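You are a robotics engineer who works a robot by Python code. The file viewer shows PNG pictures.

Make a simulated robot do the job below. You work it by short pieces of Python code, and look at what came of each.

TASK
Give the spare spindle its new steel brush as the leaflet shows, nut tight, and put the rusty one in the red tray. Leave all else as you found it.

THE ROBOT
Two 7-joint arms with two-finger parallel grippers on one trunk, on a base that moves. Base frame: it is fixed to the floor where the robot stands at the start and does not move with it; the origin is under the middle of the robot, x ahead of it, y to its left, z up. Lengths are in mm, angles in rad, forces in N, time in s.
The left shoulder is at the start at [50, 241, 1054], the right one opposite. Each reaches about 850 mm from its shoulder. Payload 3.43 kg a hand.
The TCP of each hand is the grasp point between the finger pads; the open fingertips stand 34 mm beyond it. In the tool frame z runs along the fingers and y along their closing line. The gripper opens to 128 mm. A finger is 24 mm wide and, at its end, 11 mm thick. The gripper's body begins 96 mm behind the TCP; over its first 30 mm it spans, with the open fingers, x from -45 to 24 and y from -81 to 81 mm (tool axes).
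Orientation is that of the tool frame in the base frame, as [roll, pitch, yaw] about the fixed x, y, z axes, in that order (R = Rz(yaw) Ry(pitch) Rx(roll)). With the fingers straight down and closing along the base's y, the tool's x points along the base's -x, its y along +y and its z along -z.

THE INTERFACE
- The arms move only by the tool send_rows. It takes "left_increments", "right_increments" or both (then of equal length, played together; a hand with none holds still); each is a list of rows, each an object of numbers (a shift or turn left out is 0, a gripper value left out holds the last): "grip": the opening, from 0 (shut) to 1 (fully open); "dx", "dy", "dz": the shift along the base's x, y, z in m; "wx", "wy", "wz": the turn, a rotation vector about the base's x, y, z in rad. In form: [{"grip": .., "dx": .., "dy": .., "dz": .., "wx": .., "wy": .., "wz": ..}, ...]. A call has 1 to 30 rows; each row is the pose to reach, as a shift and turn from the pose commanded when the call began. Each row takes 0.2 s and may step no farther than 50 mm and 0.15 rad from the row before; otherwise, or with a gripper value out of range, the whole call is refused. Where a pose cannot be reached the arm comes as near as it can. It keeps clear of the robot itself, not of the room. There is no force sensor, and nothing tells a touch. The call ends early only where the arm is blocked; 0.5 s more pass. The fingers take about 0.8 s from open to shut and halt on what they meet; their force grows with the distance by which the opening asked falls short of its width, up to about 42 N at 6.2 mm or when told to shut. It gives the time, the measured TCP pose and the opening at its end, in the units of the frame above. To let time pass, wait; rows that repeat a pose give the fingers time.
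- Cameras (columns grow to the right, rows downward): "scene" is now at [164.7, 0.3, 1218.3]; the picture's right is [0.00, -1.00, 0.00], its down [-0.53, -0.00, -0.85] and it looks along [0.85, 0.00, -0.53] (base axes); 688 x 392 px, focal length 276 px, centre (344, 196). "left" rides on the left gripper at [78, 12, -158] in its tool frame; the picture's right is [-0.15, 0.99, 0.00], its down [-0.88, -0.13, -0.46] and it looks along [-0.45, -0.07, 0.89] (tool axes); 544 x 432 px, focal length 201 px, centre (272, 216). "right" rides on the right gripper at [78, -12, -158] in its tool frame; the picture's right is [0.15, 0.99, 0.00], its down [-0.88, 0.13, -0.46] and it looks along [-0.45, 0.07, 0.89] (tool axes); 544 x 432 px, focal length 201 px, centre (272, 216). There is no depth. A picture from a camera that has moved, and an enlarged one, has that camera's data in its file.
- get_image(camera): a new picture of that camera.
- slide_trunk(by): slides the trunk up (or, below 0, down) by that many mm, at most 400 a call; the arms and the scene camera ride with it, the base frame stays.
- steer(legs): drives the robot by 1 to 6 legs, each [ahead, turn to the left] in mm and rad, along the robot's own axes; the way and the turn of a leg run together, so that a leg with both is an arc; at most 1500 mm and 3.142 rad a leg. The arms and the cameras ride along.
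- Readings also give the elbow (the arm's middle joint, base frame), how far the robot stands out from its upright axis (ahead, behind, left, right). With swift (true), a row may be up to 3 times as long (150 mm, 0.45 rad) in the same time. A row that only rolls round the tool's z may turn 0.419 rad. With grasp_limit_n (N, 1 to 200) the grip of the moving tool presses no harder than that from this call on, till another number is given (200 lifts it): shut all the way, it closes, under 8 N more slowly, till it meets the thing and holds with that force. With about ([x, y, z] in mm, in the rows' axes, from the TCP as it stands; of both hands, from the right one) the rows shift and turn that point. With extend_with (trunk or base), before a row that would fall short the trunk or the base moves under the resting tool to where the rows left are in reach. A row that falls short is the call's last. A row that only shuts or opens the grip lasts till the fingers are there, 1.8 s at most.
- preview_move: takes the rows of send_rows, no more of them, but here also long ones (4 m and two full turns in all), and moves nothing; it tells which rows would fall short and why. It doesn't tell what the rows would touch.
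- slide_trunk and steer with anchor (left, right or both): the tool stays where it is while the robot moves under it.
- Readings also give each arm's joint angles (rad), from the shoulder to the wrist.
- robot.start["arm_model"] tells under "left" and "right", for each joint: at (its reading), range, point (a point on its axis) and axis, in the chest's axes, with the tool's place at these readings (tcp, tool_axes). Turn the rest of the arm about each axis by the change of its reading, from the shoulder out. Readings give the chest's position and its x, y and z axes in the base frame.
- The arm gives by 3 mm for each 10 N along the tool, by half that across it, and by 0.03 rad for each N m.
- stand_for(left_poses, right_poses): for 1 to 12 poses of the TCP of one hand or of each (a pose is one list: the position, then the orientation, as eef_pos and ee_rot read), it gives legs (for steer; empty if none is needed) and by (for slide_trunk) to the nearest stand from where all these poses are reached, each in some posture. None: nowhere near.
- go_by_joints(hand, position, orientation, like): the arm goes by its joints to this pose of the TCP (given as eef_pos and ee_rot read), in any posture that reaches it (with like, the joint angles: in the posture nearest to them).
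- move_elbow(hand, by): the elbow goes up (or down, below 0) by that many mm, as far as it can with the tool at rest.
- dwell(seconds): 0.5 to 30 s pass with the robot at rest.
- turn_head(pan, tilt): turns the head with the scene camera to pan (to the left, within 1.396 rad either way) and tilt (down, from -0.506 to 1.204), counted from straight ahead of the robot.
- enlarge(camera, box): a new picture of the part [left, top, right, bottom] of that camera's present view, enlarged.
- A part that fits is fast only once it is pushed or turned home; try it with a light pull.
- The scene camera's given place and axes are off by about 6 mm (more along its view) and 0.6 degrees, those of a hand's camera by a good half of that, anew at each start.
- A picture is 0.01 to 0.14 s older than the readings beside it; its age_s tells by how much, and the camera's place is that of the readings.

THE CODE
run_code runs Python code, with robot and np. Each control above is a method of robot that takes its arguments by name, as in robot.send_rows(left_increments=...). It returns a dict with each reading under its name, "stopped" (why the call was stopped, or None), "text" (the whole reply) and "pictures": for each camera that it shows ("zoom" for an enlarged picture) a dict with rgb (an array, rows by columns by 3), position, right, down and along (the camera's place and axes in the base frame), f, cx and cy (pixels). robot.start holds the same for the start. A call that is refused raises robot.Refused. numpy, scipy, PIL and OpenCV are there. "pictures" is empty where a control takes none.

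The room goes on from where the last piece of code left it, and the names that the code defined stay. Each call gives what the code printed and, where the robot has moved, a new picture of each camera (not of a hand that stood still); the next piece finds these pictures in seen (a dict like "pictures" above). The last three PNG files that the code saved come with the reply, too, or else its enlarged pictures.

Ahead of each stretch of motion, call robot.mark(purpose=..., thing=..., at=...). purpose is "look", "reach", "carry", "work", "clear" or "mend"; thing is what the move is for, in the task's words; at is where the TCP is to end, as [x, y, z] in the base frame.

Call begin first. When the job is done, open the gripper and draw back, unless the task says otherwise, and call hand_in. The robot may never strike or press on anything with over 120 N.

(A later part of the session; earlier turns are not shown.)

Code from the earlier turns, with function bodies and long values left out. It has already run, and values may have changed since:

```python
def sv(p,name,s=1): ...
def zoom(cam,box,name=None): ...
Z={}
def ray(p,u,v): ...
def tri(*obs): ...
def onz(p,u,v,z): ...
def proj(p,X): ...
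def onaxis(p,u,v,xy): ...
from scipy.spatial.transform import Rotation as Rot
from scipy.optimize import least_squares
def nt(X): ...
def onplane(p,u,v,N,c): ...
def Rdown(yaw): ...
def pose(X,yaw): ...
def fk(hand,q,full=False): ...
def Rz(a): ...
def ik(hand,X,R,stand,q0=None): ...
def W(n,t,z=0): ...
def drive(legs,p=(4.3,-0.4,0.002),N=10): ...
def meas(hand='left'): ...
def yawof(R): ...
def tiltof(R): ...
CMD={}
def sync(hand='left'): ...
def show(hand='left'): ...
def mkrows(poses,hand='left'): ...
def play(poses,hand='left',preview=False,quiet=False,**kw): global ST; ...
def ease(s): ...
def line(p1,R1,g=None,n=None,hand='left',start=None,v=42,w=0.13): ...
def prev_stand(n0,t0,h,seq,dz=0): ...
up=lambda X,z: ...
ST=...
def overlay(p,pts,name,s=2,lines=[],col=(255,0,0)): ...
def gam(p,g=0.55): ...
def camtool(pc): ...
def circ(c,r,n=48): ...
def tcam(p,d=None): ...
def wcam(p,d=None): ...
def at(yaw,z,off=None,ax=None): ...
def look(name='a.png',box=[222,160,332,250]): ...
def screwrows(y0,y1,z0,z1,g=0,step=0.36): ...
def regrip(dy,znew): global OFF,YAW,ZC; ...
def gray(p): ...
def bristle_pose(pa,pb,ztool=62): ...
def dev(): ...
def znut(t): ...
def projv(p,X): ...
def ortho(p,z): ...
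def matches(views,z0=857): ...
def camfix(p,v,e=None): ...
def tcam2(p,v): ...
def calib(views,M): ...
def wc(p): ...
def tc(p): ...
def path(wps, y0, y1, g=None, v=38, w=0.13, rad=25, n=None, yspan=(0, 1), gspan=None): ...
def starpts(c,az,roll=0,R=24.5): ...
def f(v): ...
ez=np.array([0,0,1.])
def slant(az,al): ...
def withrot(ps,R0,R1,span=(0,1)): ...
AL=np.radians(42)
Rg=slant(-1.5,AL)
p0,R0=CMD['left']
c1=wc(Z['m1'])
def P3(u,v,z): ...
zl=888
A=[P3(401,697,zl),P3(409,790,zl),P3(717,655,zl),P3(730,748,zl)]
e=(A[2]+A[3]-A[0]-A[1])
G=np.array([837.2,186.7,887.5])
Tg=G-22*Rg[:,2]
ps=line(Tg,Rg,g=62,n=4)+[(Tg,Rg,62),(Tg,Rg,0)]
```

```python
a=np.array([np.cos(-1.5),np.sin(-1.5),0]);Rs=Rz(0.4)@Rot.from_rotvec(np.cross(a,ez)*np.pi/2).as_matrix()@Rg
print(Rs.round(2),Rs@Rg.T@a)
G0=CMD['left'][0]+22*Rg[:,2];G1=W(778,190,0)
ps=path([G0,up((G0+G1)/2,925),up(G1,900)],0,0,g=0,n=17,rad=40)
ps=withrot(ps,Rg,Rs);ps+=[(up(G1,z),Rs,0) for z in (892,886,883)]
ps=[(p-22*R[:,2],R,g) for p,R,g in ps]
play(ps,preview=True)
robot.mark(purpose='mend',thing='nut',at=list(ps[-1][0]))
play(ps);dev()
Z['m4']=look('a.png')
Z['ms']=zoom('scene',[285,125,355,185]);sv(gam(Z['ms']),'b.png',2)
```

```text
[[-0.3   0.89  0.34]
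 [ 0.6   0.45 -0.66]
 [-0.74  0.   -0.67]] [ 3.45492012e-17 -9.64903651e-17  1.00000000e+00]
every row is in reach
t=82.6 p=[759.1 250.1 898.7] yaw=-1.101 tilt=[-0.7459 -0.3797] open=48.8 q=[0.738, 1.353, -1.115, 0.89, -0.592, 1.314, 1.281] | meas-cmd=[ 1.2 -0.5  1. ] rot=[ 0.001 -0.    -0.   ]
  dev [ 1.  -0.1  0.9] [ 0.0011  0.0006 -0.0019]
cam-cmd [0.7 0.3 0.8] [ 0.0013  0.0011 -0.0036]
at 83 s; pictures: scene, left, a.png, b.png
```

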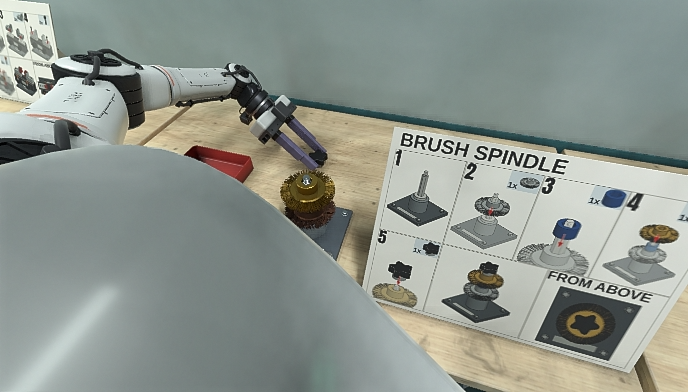

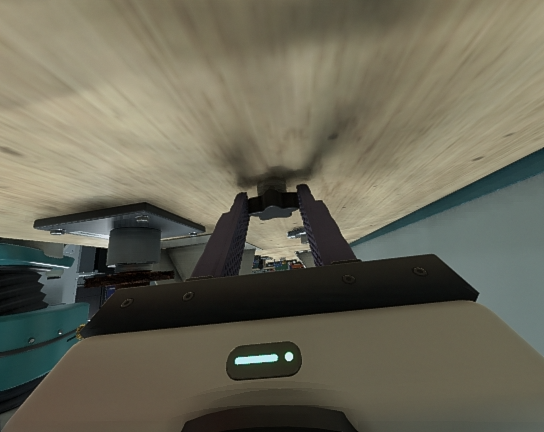

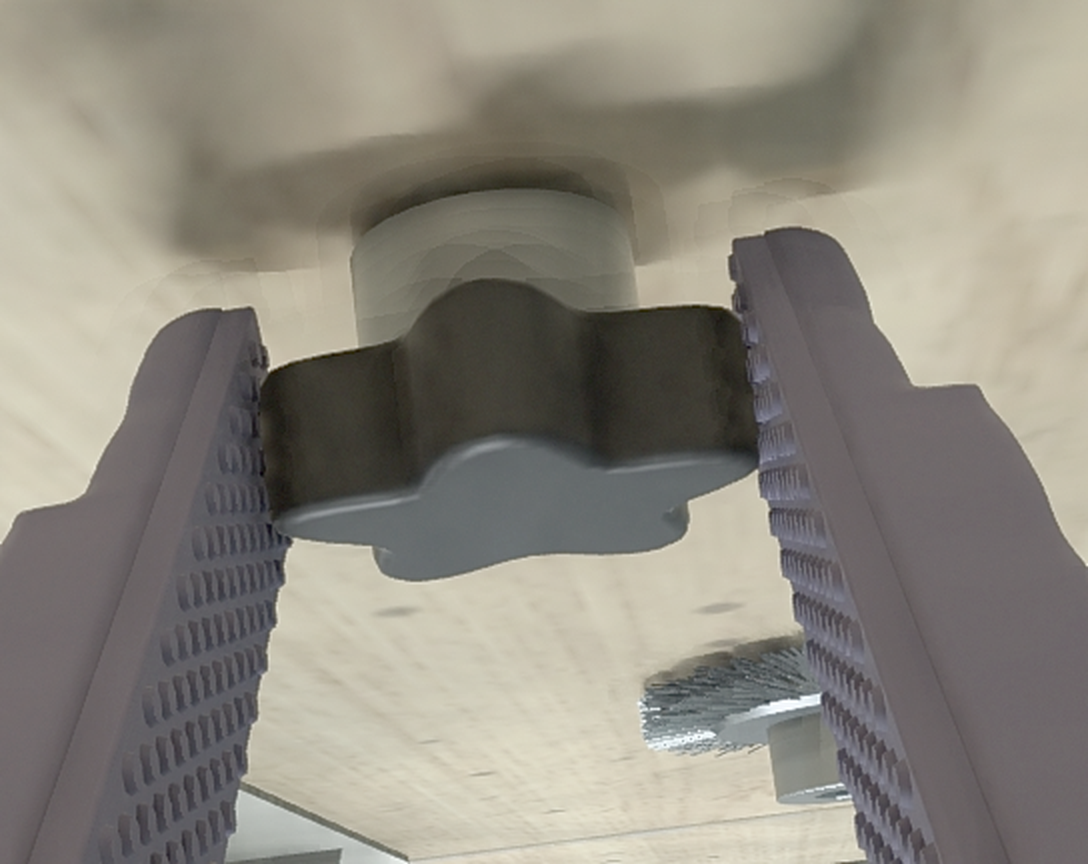

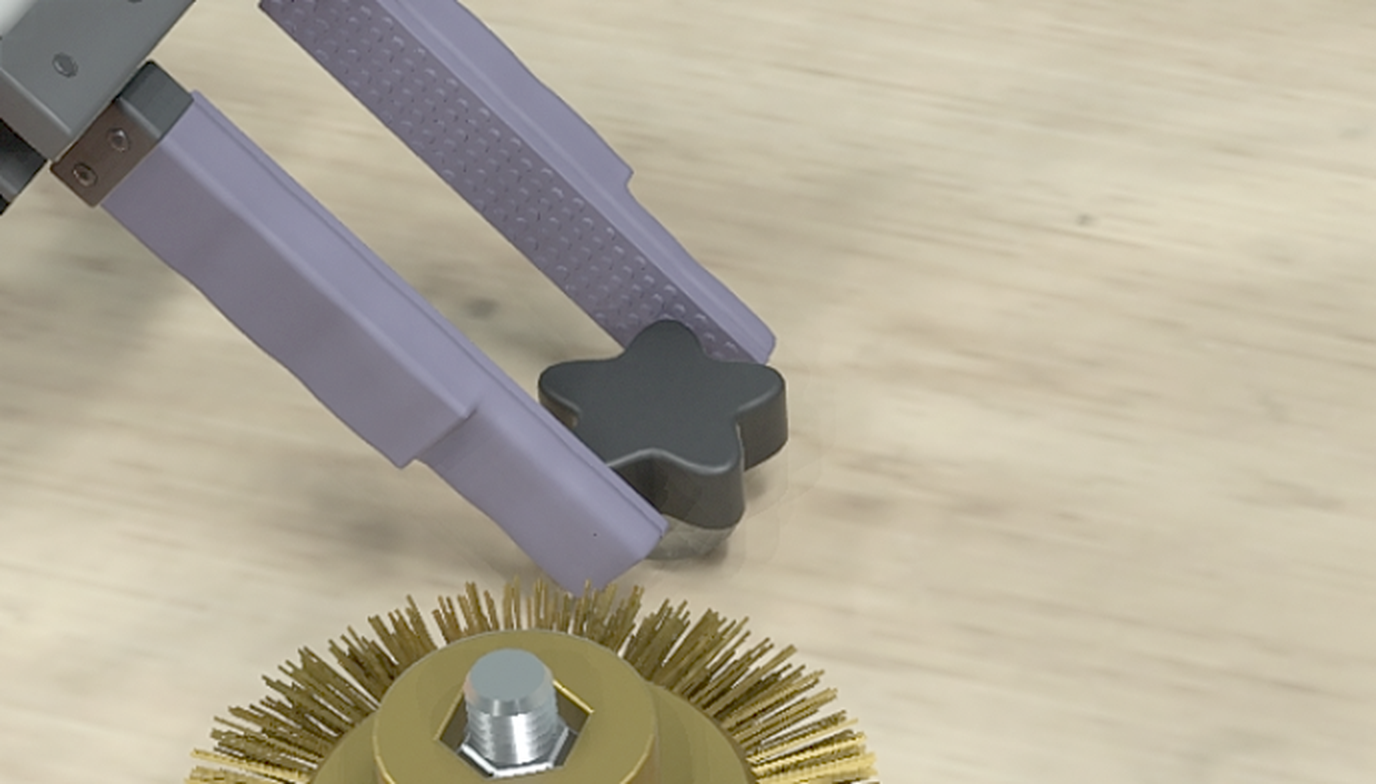

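```python
p0,R0=CMD['left']
play([(p0-[0,0,2],R0,0),(p0-[0,0,3.5],R0,0)]);dev()
Z['m5']=look('a.png')
```

```text
t=83.5 p=[757.1 251.3 894.2] yaw=-1.104 tilt=[-0.7458 -0.3756] open=48.8 q=[0.731, 1.349, -1.115, 0.887, -0.586, 1.311, 1.274] | meas-cmd=[-0.8  0.7 -0. ] rot=[ 0.002  0.002 -0.004]
  dev [-0.7  0.6  0.8] [ 0.0022 -0.0004 -0.0033]
cam-cmd [-0.5  0.4  1.6] [ 0.002  -0.0024 -0.0025]
at 83 s; pictures: scene, a.png
```

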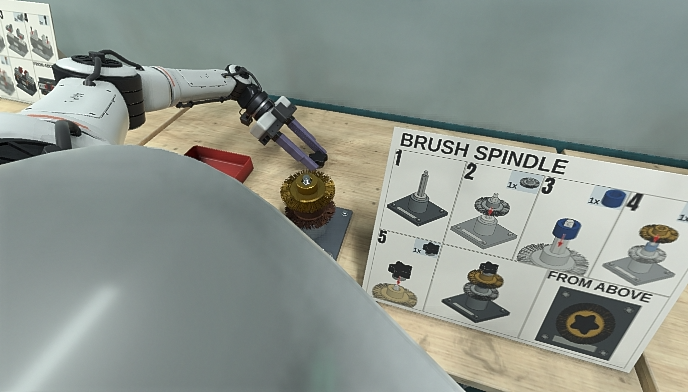

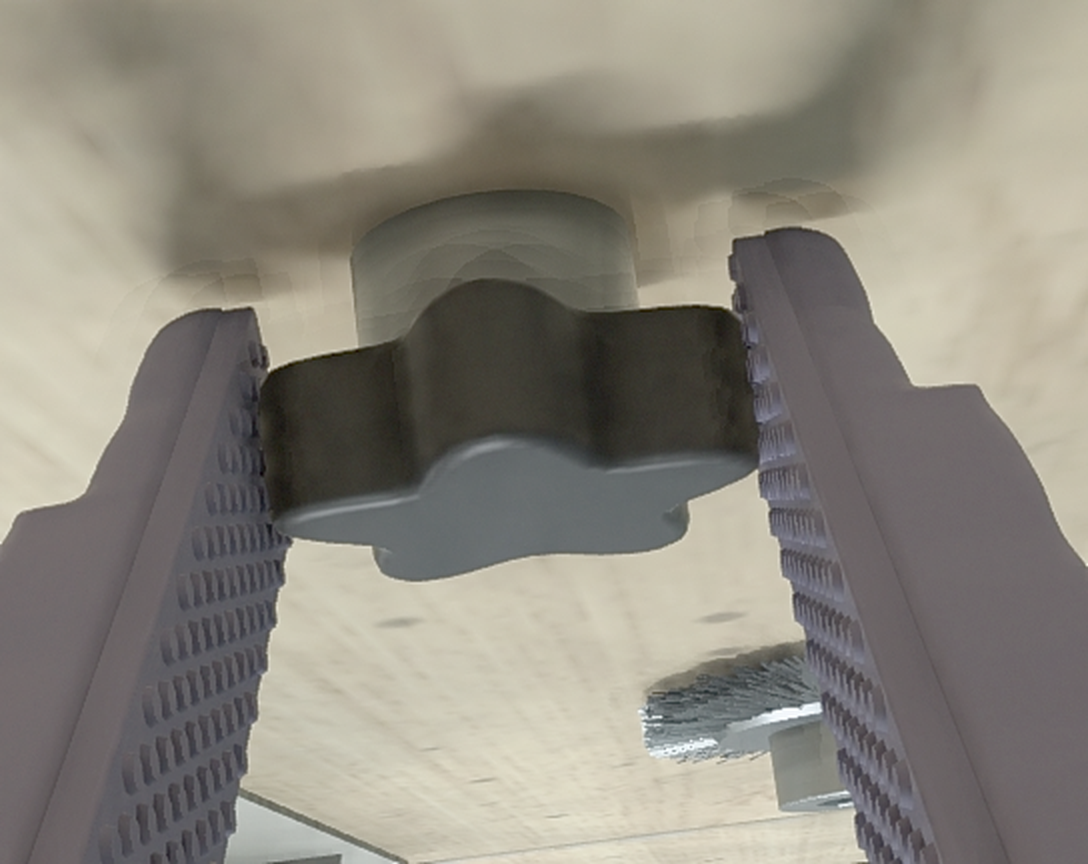

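```python
NUTPOS=CMD['left'][0]+22*Rs[:,2]-6.3*(Rs@Rg.T@ez);print('nut',NUTPOS,nt(NUTPOS))
p=Z['sh'];axs=np.array([620.2,79.7]);vd=axs-p['position'][:2];vd/=np.linalg.norm(vd)
for n,uv,r in [('stub top',(670,337),0),('hub centre',(677,400),0),('hub front rim',(677,521),19),('hub back rim',(677,283),-19),('hub front base',(684,631),19),('flange front top',(690,711),29.5),('flange front low',(690,738),31.5)]:
    print(n,onaxis(p,uv[0]/2,uv[1]/2,axs-r*vd)[0])
w=(np.array([620,80,1010])-p['position'])@p['along'];print('hub dia',(846-508)/2*w/p['f'],'stub',(723-615)/2*(w-7)/p['f'])
Z['rr']=zoom('right',[460,140,544,220]);sv(gam(Z['rr']),'a.png',2)
p=Z['sp'];vd=np.array([1,0.18]);vd/=np.linalg.norm(vd)
for n,uv,r in [('nut top',(325,42),0),('brass rim',(333,141),19),('brass base',(335,186),19),('fl top',(336,201),29.5),('fl low',(336,209),31.5),('rusty rim',(343,266),19),('rusty base',(345,309),19),('rusty fl',(346,326),29.5)]:
    print(n,onaxis(p,*uv,axs-r*vd)[0])
```

```text
nut [768.15361101 230.40679221 879.5       ] [778. 196.]
stub top [ 619.5   80.2 1017.5]
hub centre [ 619.3   80.3 1007.4]
hub front rim [ 607.1   65.6 1007.5]
hub back rim [ 631.5   95.  1007.6]
hub front base [606.2  66.2 989.2]
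flange front top [599.9  57.8 987.3]
flange front low [598.4  56.3 985. ]
hub dia 38.62368150256909 stub 12.166318983474518
nut top [ 619.8   81.8 1038.1]
brass rim [ 601.    78.8 1008.1]
brass base [600.9  79.6 990.1]
fl top [590.5  77.9 989.5]
fl low [588.5  77.8 987.3]
rusty rim [600.9  79.5 956.1]
rusty base [600.8  80.2 937. ]
rusty fl [590.4  78.5 936. ]
at 83 s; pictures: a.png
```

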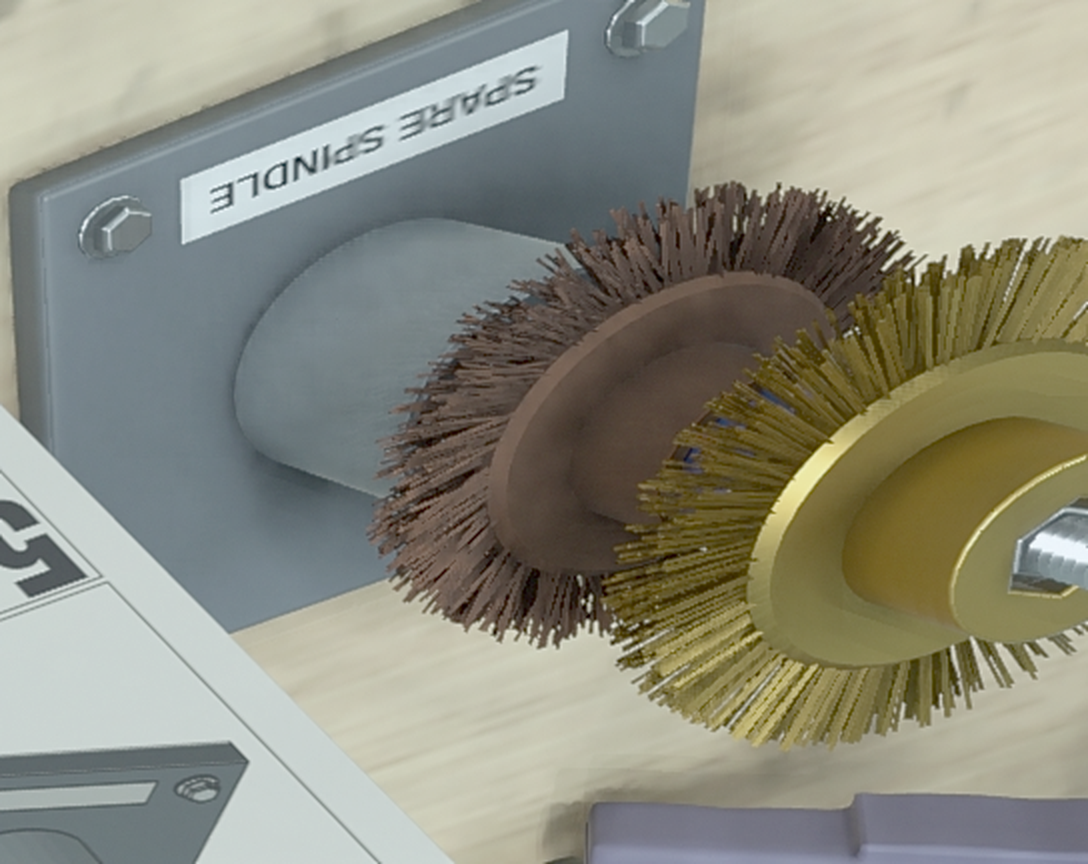

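```python
p0,R0=CMD['left']
robot.mark(purpose='clear',thing='nut',at=list(p0+[0,0,50]))
play([(p0,R0,66)],quiet=True)
OFF=np.zeros(3);YB=4.05;AX=np.array([620.2,79.9,0])
ps=path([p0,p0+[-4,8,110],up(AX,1092),up(AX,1048)],0,0,g=62,rad=[70,28],n=15)
ps=withrot(ps,R0,Rdown(YB),(0.1,0.8))+[(up(AX,z),Rdown(YB),62) for z in (1037,1031,1029)]
for a in ps: print(nt(a[0]),a[0][2].round(),end='; ')
play(ps,preview=True)
robot.mark(purpose='reach',thing='brass brush',at=list(up(AX,1029)))
play(ps);dev()
BOX=[217,140,327,240]
Z['b1']=look('a.png',BOX)
SB=[270,140,350,225]
Z['sb1']=zoom('scene',SB);sv(gam(Z['sb1']),'b.png',2)
```

```text
[779. 173.] 902.0; [779. 172.] 916.0; [779. 170.] 937.0; [777. 169.] 962.0; [767. 172.] 990.0; [747. 179.] 1014.0; [719. 190.] 1030.0; [690. 202.] 1043.0; [661. 214.] 1055.0; [633. 225.] 1067.0; [608. 235.] 1077.0; [585. 245.] 1084.0; [574. 249.] 1070.0; [573. 250.] 1056.0; [573. 250.] 1048.0; [573. 250.] 1037.0; [573. 250.] 1031.0; [573. 250.] 1029.0; every row is in reach
Traceback (most recent call last):
  File "code40", line 11, in <module>
    play(ps);dev()
    ~~~~^^^^
  File "code12", line 28, in play
    ST=robot.send_rows(**{hand+'_increments':mkrows(ch,hand)},**kw)
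Refused: row 6 steps farther than a row can; nothing moved
at 84 s; pictures: scene, left
```

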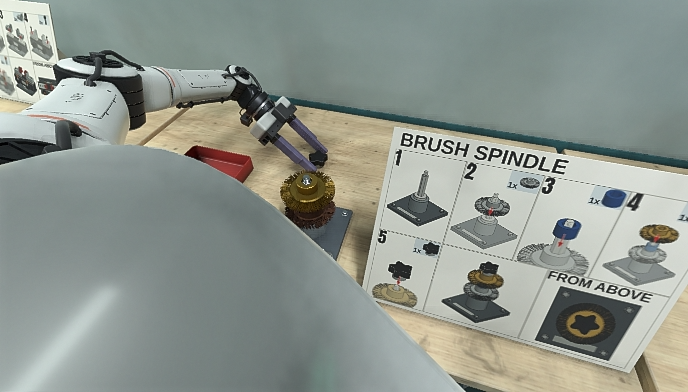

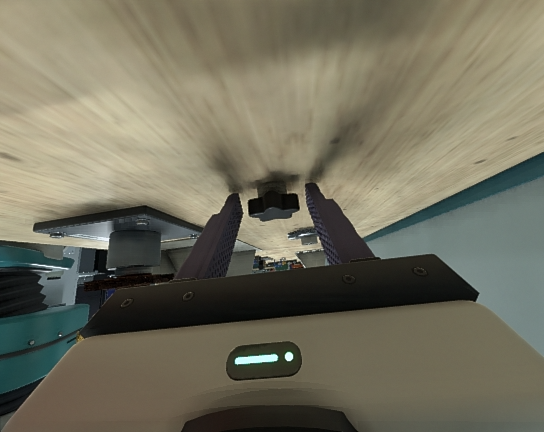

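```python
def chk(ps,hand='left'):
    q=[tuple(CMD[hand])+(None,)]+ps
    a=max(np.linalg.norm(q[i+1][0]-q[i][0]) for i in range(len(ps)));b=max(Rot.from_matrix(q[i+1][1]@q[i][1].T).magnitude() for i in range(len(ps)))
    return a,b
def fit(make,n0=6):
    for n in range(n0,60):
        ps=make(n);a,b=chk(ps)
        if a<44 and b<0.145: return ps
p0,R0=CMD['left']
ps=fit(lambda n:withrot(path([p0,p0+[-4,8,120],up(AX,1094),up(AX,1048)],0,0,g=62,rad=[70,28],n=n),R0,Rdown(YB),(0.1,0.86)))
ps+=[(up(AX,z),Rdown(YB),62) for z in (1037,1031,1029)];print(len(ps))
play(ps);dev()
BOX=[217,140,327,240]
Z['b1']=look('a.png',BOX)
SB=[270,140,350,225]
Z['sb1']=zoom('scene',SB);sv(gam(Z['sb1']),'b.png',2)
```

```text
20
t=88.3 p=[ 620.1   79.4 1028.5] yaw=-2.231 tilt=[0.004  0.0052] open=61.9 q=[1.056, 1.56, -0.894, 2.293, -1.464, 1.702, 1.707] | meas-cmd=[-0.1 -0.5 -0.5] rot=[0.004 0.005 0.003]
  dev [-0.1 -0.4  0. ] [0.0026 0.0049 0.0026]
cam-cmd [-0.1 -0.4  0.5] [0.0012 0.0047 0.0026]
at 88 s; pictures: scene, left, a.png, b.png
```

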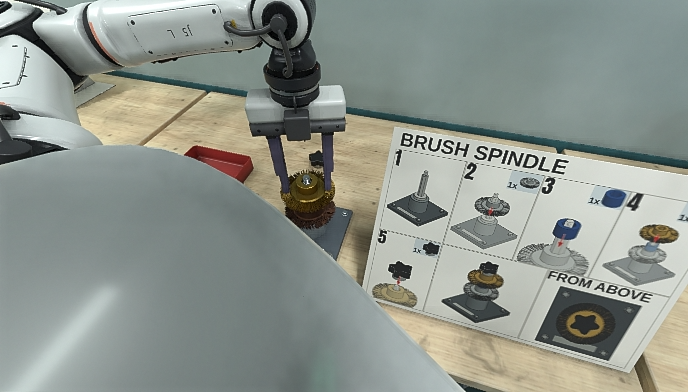

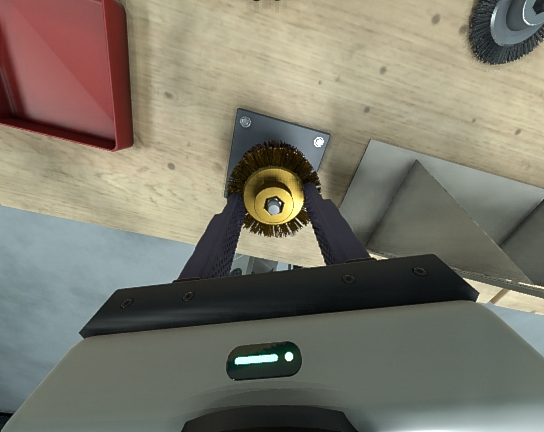

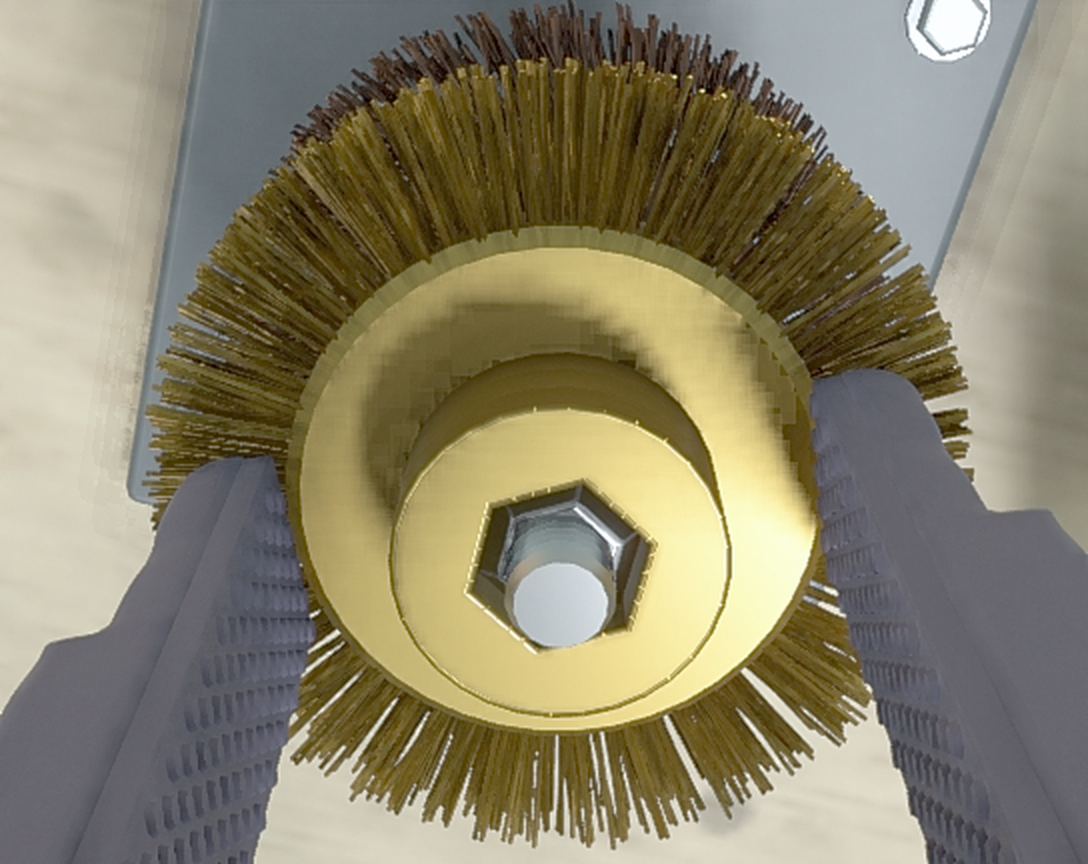

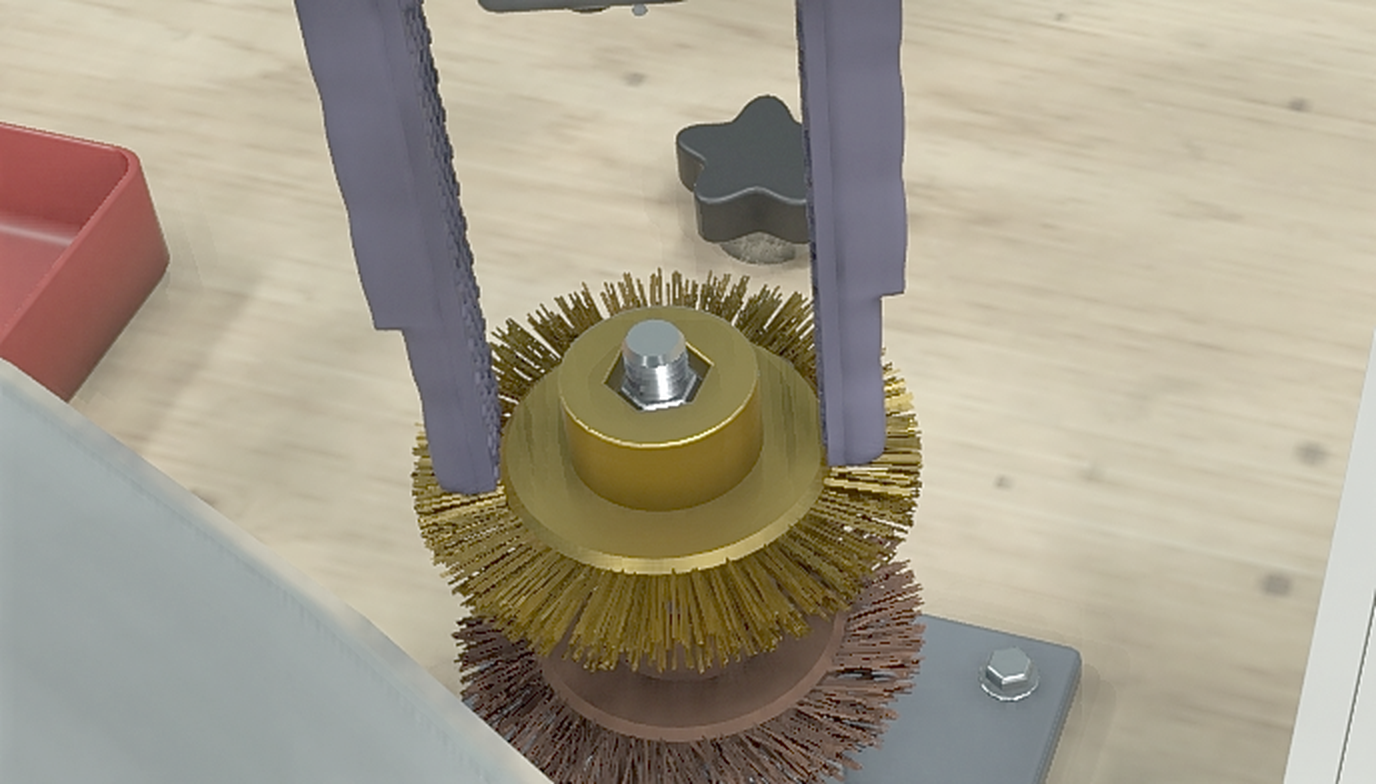

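```python
from scipy.ndimage import map_coordinates, gaussian_filter
def cmodel(v,r,n=72,a0=0,a1=2*np.pi):
    a=np.linspace(a0,a1,n,endpoint=False);d=np.stack([np.cos(a),np.sin(a),0*a],1);return np.array(v[:3])+r*d,d
def hmodel(v,r,ang,n=8):
    P=[];D=[]
    for k in range(6):
        a=ang+k*np.pi/3;A=r*np.array([np.cos(a),np.sin(a),0]);B=r*np.array([np.cos(a+np.pi/3),np.sin(a+np.pi/3),0]);d=(A+B)/np.linalg.norm(A+B)
        for s in np.linspace(0.15,0.85,n): P.append(np.array(v[:3])+A+(B-A)*s);D.append(d)
    return np.array(P),np.array(D)
def edgefit(cam,model,x0,wins=(1.6,0.8,0.5),sign=0):
    im=gaussian_filter((cam['rgb']/255.)**0.6,(0.8,0.8,0));x=np.array(x0,float)
    for win in wins:
        P,D=model(x);s=np.linspace(-win,win,41)
        uv,_=projv(cam,P[:,None]+s[None,:,None]*D[:,None]);uv=uv-0.5
        I=np.stack([map_coordinates(im[...,c],[uv[...,1],uv[...,0]],order=1,mode='nearest') for c in range(3)],-1)
        dI=np.gradient(I,axis=1);g=np.linalg.norm(dI,axis=2) if sign==0 else sign*dI.sum(2)
        k=g.argmax(1);T=uv[np.arange(len(P)),k]+0.5;wt=np.clip(g.max(1)/np.median(g.max(1)),0,1)*((k>0)&(k<40))
        nrm=uv[:,-1]-uv[:,0];tg=projv(cam,P+0.1*np.cross(D,ez))[0]-projv(cam,P)[0];nrm=np.stack([tg[:,1],-tg[:,0]],1);nrm/=np.linalg.norm(nrm,axis=1)[:,None]
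        f=lambda y:wt*((projv(cam,model(y)[0])[0]-T)*nrm).sum(1)
        r=least_squares(f,x,loss='cauchy',f_scale=0.7);x=r.x
    return x,float(np.median(np.abs(r.fun)))
def hexline(c,r,ang): return [np.array(c)+r*np.array([np.cos(ang+k*np.pi/3),np.sin(ang+k*np.pi/3),0]) for k in range(7)]
def fithub(p,uv0,z,R=19.3,ang=None,name='a.png',rh=10.6):
    c=tc(p);c0=onz(c,uv0[0]/2,uv0[1]/2,z)
    x,e=edgefit(c,lambda v:cmodel([v[0],v[1],z],v[2]),[c0[0],c0[1],R])
    best=None
    for a0 in ([ang] if ang is not None else np.radians([0,10,20,30,40,50])):
        h,e2=edgefit(c,lambda v:hmodel([v[0],v[1],z],v[2],v[3]),[x[0],x[1],rh,a0],wins=(1.0,0.7,0.5),sign=1)
        sc=e2+abs(h[2]-rh)*0.5+np.linalg.norm(h[:2]-x[:2])*0.5
        if best is None or sc<best[2]: best=(h,e2,sc)
    h,e2,_=best
    print('circle',x.round(2),round(e,2),'hex',h[:3].round(2),'ang',round(np.degrees(h[3])%60,2),round(e2,2))
    if name: overlay(gam(c),[],name,lines=[circ([x[0],x[1],z],x[2]),hexline([h[0],h[1],z],h[2],h[3])])
    return x,h
x,h=fithub(Z['b1'],(561,566),19)
print('world hex',(np.degrees(YB+np.pi-h[3]))%60)
print('stub top by tool',onz(tc(Z['b1']),559/2,604/2,9))
print('z by triangulation',tri((wc(Z['b1']),561/2,566/2),(Z['sb1'],659/2,376/2)))
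```

```text
circle [-0.81  0.49 18.87] 0.25 hex [-0.63  0.53 10.64] ang 22.25 0.25
world hex 29.80095202823111
stub top by tool [-0.14326882  0.41496567  9.        ]
z by triangulation (array([ 619.1,   78.7, 1008.6]), [0.7, 0.7])
at 88 s; pictures: a.png
```

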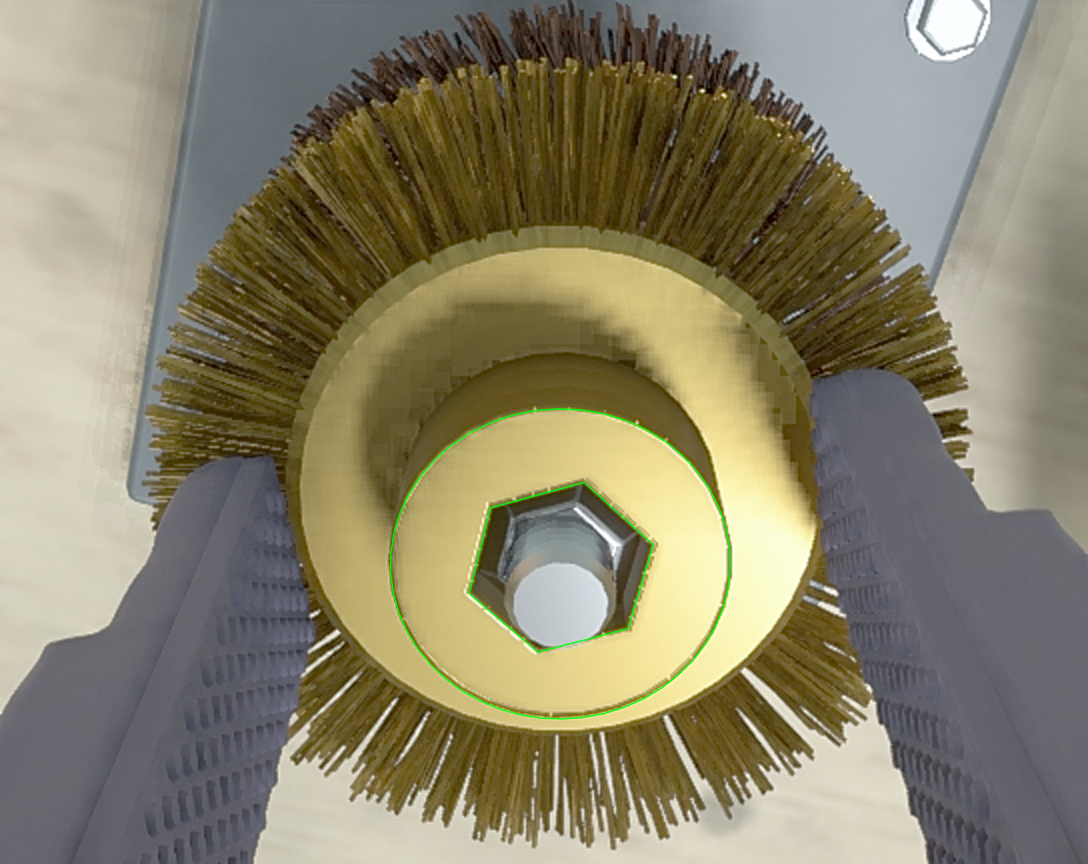

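```python
Rb=Rdown(YB);AX=AX+Rb@np.array([-0.7,0.3,0]);print(AX)
play([(up(AX,1028),Rb,46),(up(AX,1028),Rb,0)],grasp_limit_n=200);dev()
Z['b2']=look(None,BOX);xb,hb=fithub(Z['b2'],(555,560),19,name='a.png')
robot.mark(purpose='carry',thing='brass brush',at=list(W(690,105,910)))
play([(up(AX,z),Rb,0) for z in (1031,1038,1049,1062,1074,1082,1085)]);dev()
Z['b3']=look(None,BOX);fithub(Z['b3'],(555,560),19,name='b.png')
Z['sb3']=zoom('scene',[265,120,355,225]);sv(gam(Z['sb3']),'c.png',2)
```

```text
[6.20006056e+02 7.91635316e+01 3.67394040e-17]
t=89.6 p=[ 621.1   78.8 1028. ] yaw=-2.234 tilt=[0.0034 0.0044] open=37.5 q=[1.054, 1.557, -0.894, 2.293, -1.466, 1.7, 1.709] | meas-cmd=[ 1.1 -0.4  0. ] rot=[ 0.003  0.004 -0.   ]
  dev [-0.1 -0.3  0.6] [0.002  0.0043 0.0012]
cam-cmd [-1.2 -0.2  1.1] [0.0005 0.0041 0.0028]
circle [-0.85 -0.08 18.87] 0.47 hex [-0.58 -0.04 11.14] ang 19.42 0.1
t=91.3 p=[ 620.8   78.8 1084.8] yaw=-2.234 tilt=[0.0034 0.0044] open=37.5 q=[1.166, 1.492, -0.777, 2.241, -1.342, 1.899, 1.744] | meas-cmd=[ 0.8 -0.4 -0.2] rot=[ 0.003  0.004 -0.   ]
  dev [0.6 0.2 0.5] [0.0021 0.0051 0.0002]
cam-cmd [0.4 0.7 1.2] [0.0008 0.0057 0.0007]
circle [-0.84 -0.11 18.88] 0.44 hex [-0.61 -0.03 11.12] ang 26.4 0.12
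at 91 s; pictures: scene, left, a.png, b.png, c.png
```

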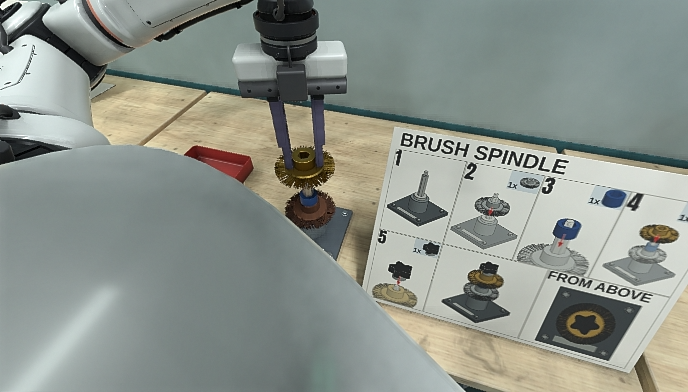

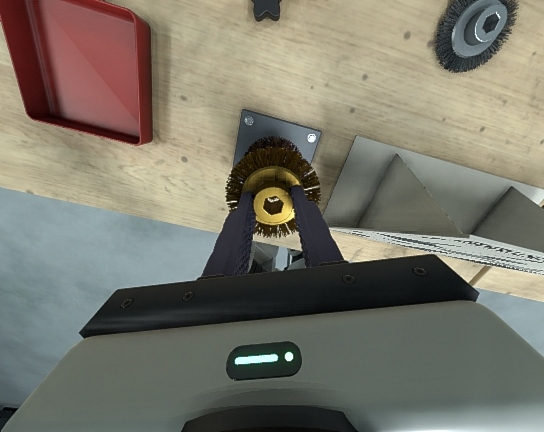

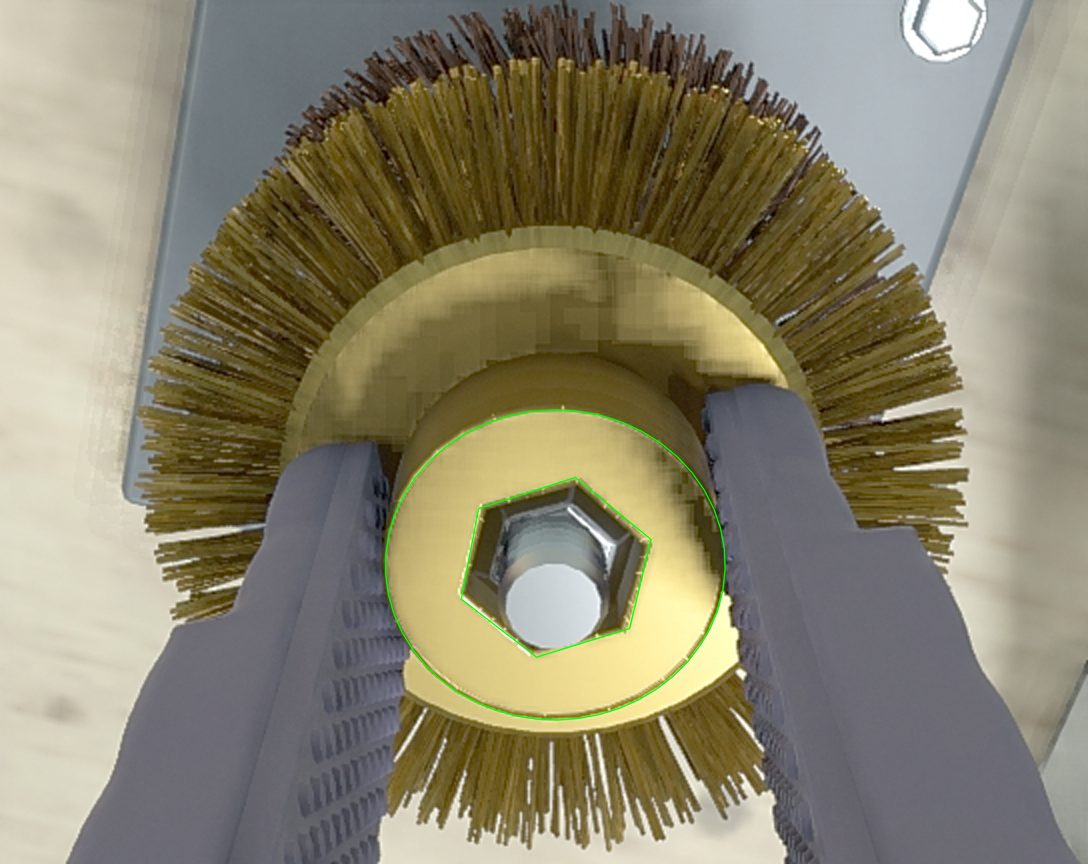

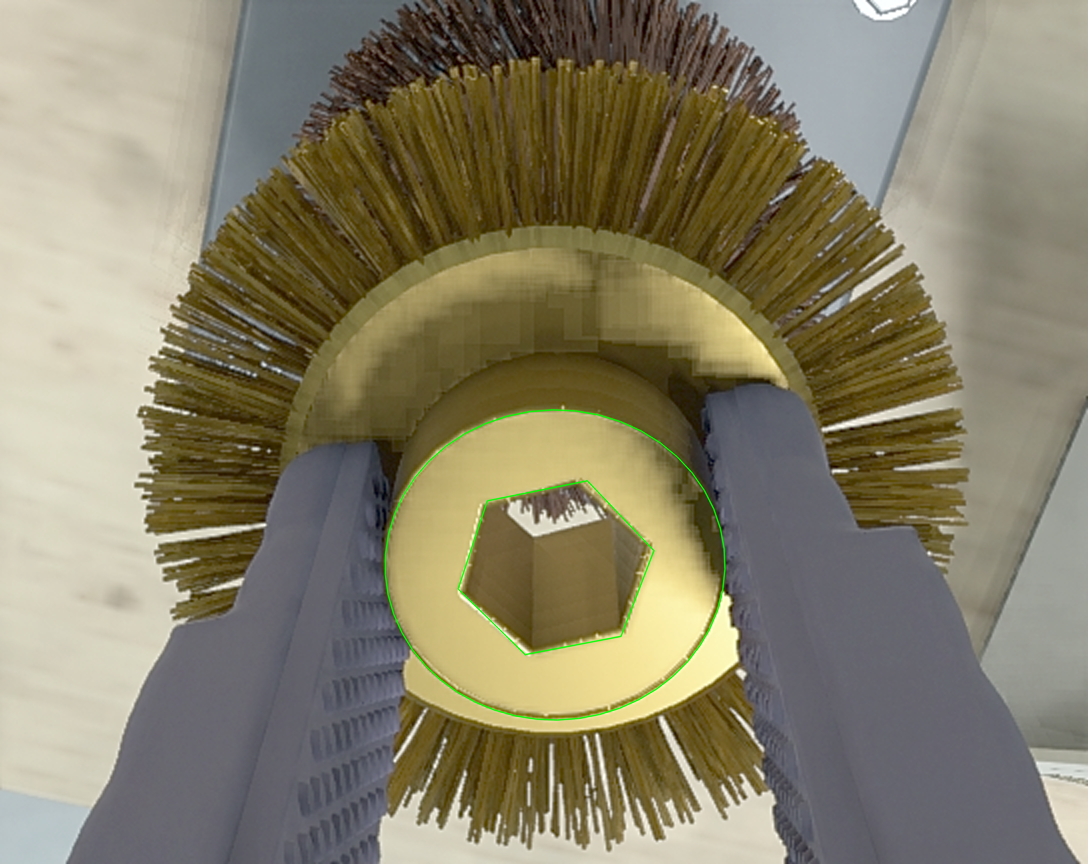

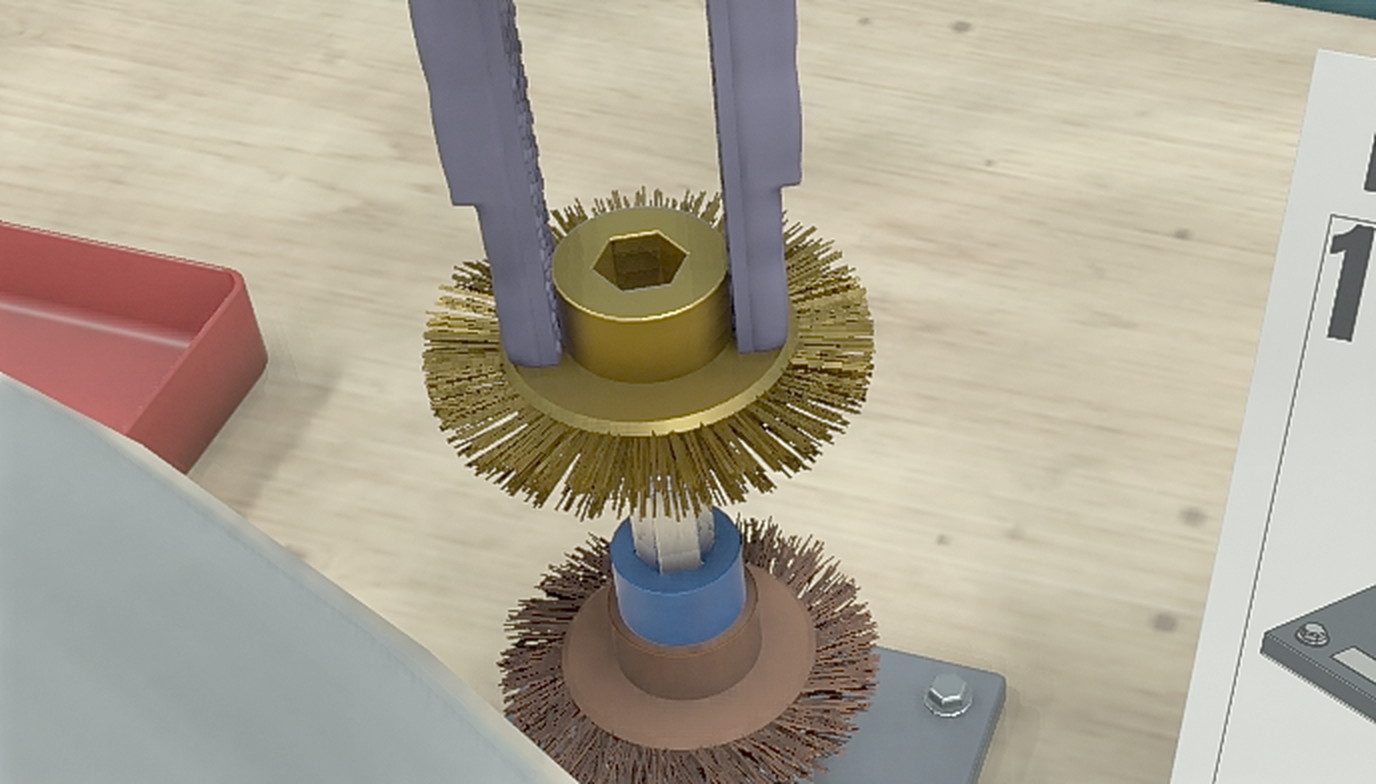

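```python
def fithub(p,uv0,z,R=18.9,ang=22,name='a.png',rh=10.6,q=False):
    c=tc(p);c0=onz(c,uv0[0]/2,uv0[1]/2,z)
    x,e=edgefit(c,lambda v:cmodel([v[0],v[1],z],v[2]),[c0[0],c0[1],R],wins=(2.0,1.0,0.6))
    g=gaussian_filter((c['rgb']/255.).mean(2)**0.6,0.8);sc=[];A=np.radians(np.arange(0,60,0.25))
    for a in A:
        P,D=hmodel([x[0],x[1],z],rh,a,10);f=lambda Q:map_coordinates(g,(projv(c,Q)[0]-0.5).T[::-1],order=1)
        sc.append(np.abs(f(P+0.3*D)-f(P-0.3*D)).mean())
    a0=A[int(np.argmax(sc))]
    h,e2=edgefit(c,lambda v:hmodel([v[0],v[1],z],v[2],v[3]),[x[0],x[1],rh,a0],wins=(0.5,0.4,0.4),sign=0)
    print('circle',x.round(2),round(e,2),'hex',h[:3].round(2),'ang',round(np.degrees(a0),2),round(np.degrees(h[3])%60,2),round(e2,2))
    if name: overlay(gam(c),[],name,lines=[circ([x[0],x[1],z],x[2]),hexline([h[0],h[1],z],h[2],h[3])])
    return x,h
for k in ('b1','b2','b3'): xb,hb=fithub(Z[k],(555,560),19,name=None)
c=tc(Z['b3']);V=onz(c,535/2,652/2,19);zb=onaxis(c,533/2,538/2,V[:2])[0][2];print('bore bottom tool z',zb)
p=Z['sb3'];vd=axs-p['position'][:2];vd/=np.linalg.norm(vd)
for n,uv,r in [('spacer rim',(680,593),17),('spacer base',(684,646),17),('rusty rim',(686,652),19),('rusty base',(691,698),19)]:
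    print(n,onaxis(p,uv[0]/2,uv[1]/2,axs-r*vd)[0])
print('spacer dia',(741-610)/2*((np.array([620,80,978])-p['position'])@p['along'])/p['f'])
```

```text
circle [-0.81  0.48 18.86] 0.36 hex [-0.65  0.51 10.61] ang 22.25 21.81 0.24
circle [-0.84 -0.08 18.87] 0.43 hex [-0.51 -0.22 10.71] ang 23.0 22.07 0.38
circle [-0.84 -0.13 18.88] 0.4 hex [-0.52 -0.19 10.72] ang 22.25 21.84 0.34
bore bottom tool z 51.7
spacer rim [608.9  66.8 975.4]
spacer base [608.1  67.3 954.8]
rusty rim [607.3  65.5 954.8]
rusty base [606.9  65.7 935.8]
spacer dia 32.97541117915816
at 91 s; pictures: none, as the robot has not moved
```

```python
BRASSREF=dict(ax=AX.copy(),x=xb,h=hb,zseat=1028)
PB=W(685,108);p0=CMD['left'][0]
ps=fit(lambda n:path([p0,up(PB,1088),up(PB,930)],YB,YB,g=0,rad=[70],n=n),11)+[(up(PB,z),Rb,0) for z in (919,913,909.5)]
play(ps);dev()
Z['b4']=look(None,BOX);fithub(Z['b4'],(555,560),19,name='a.png')
```

```text
t=94.5 p=[644.2 259.7 908.1] yaw=-2.234 tilt=[0.0034 0.0044] open=37.5 q=[0.908, 1.71, -1.229, 1.785, -1.553, 1.25, 1.056] | meas-cmd=[ 0.8  1.  -1.4] rot=[ 0.003  0.004 -0.   ]
  dev [ 0.8  0.8 -0.6] [0.002  0.0046 0.001 ]
cam-cmd [0.7 0.5 0.2] [0.0005 0.0049 0.0024]
circle [-0.71  0.04 18.93] 0.41 hex [-0.76 -0.22 10.64] ang 23.5 22.07 0.28
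at 95 s; pictures: scene, left, a.png
```

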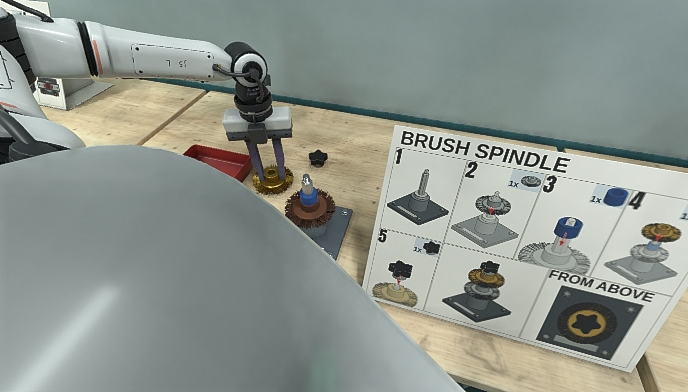

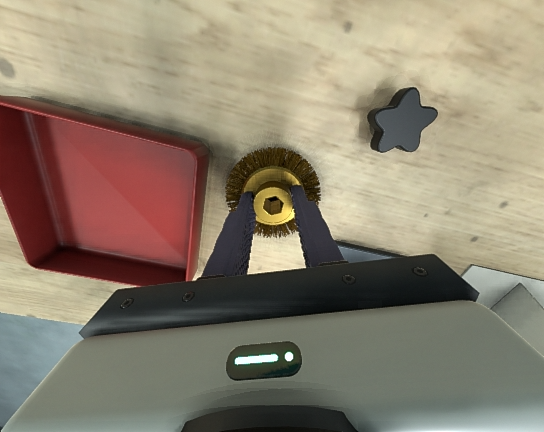

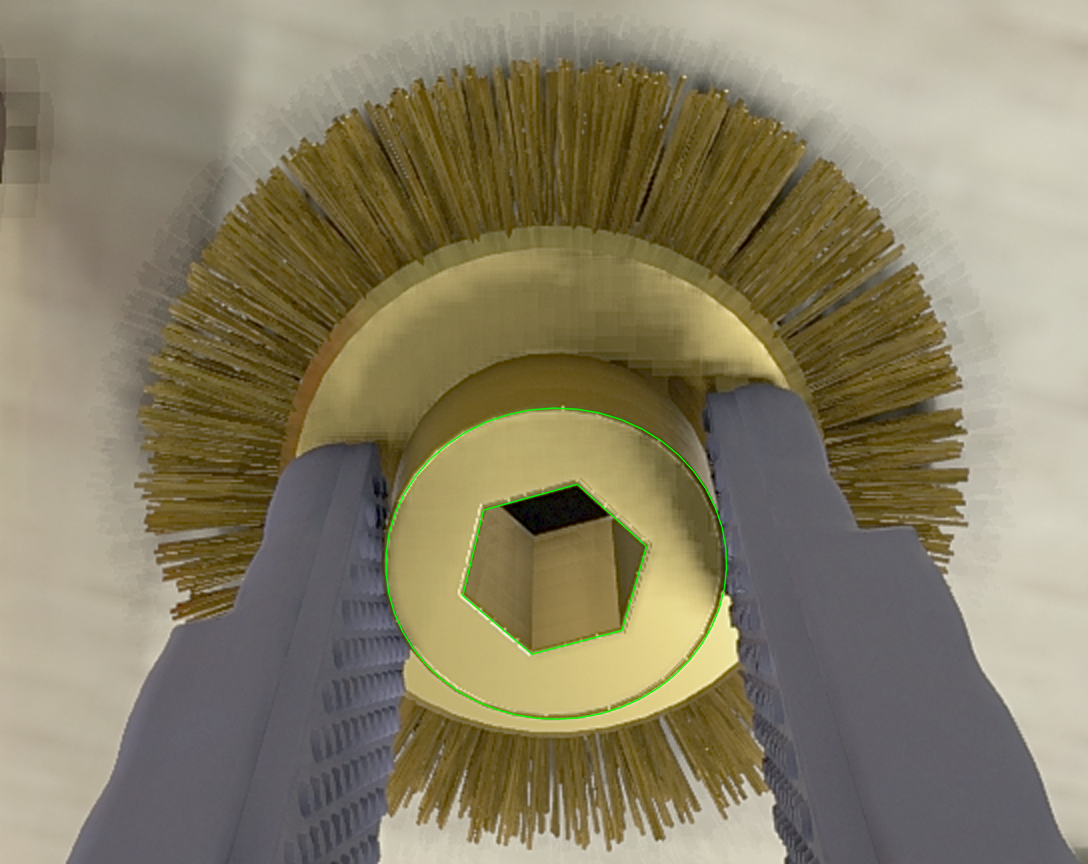

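```python
play([(up(PB,908),Rb,0),(up(PB,908),Rb,0)],quiet=True);dev()
robot.mark(purpose='clear',thing='brass brush',at=list(up(PB,960)))
play([(up(PB,908),Rb,56)],quiet=True)
Z['b5']=zoom('left',BOX);fithub(Z['b5'],(555,560),19,name=None)
p0=CMD['left'][0]
ps=fit(lambda n:path([p0,up(PB,1075),up(AX,1078),up(AX,1015)],YB,YB,g=56,rad=[90,22],n=n),12)+[(up(AX,z),Rb,56) for z in (1003,997,994.5)]
for a in ps: print(nt(a[0]),a[0][2].round(),end='; ')
robot.mark(purpose='reach',thing='blue spacer',at=list(up(AX,994.5)))
play(ps);dev()
Z['s1']=look(None,BOX);sv(gam(Z['s1']),'a.png',2)
Z['ss1']=zoom('scene',[270,150,350,235]);sv(gam(Z['ss1']),'b.png',2)
```

```text
dev [0.1 0.5 1. ] [0.0014 0.0049 0.0003]
circle [-0.25 -0.1  18.92] 0.35 hex [-0.18 -0.11 10.64] ang 23.0 22.06 0.32
[685. 108.] 919.0; [685. 108.] 940.0; [685. 108.] 971.0; [684. 109.] 1008.0; [675. 121.] 1046.0; [653. 149.] 1070.0; [626. 182.] 1077.0; [601. 215.] 1077.0; [578. 243.] 1075.0; [573. 250.] 1047.0; [573. 250.] 1026.0; [573. 250.] 1015.0; [573. 250.] 1003.0; [573. 250.] 997.0; [573. 250.] 994.0; t=99.4 p=[620.   78.8 993.6] yaw=-2.234 tilt=[0.0034 0.0044] open=56.0 q=[0.956, 1.567, -0.929, 2.304, -1.55, 1.597, 1.703] | meas-cmd=[-0.  -0.4 -0.9] rot=[ 0.003  0.004 -0.   ]
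  dev [ 0.1 -0.4 -0.6] [0.0022 0.0044 0.0009]
cam-cmd [ 0.2 -0.4 -0.3] [0.001  0.0044 0.0023]
at 99 s; pictures: scene, left, a.png, b.png
```

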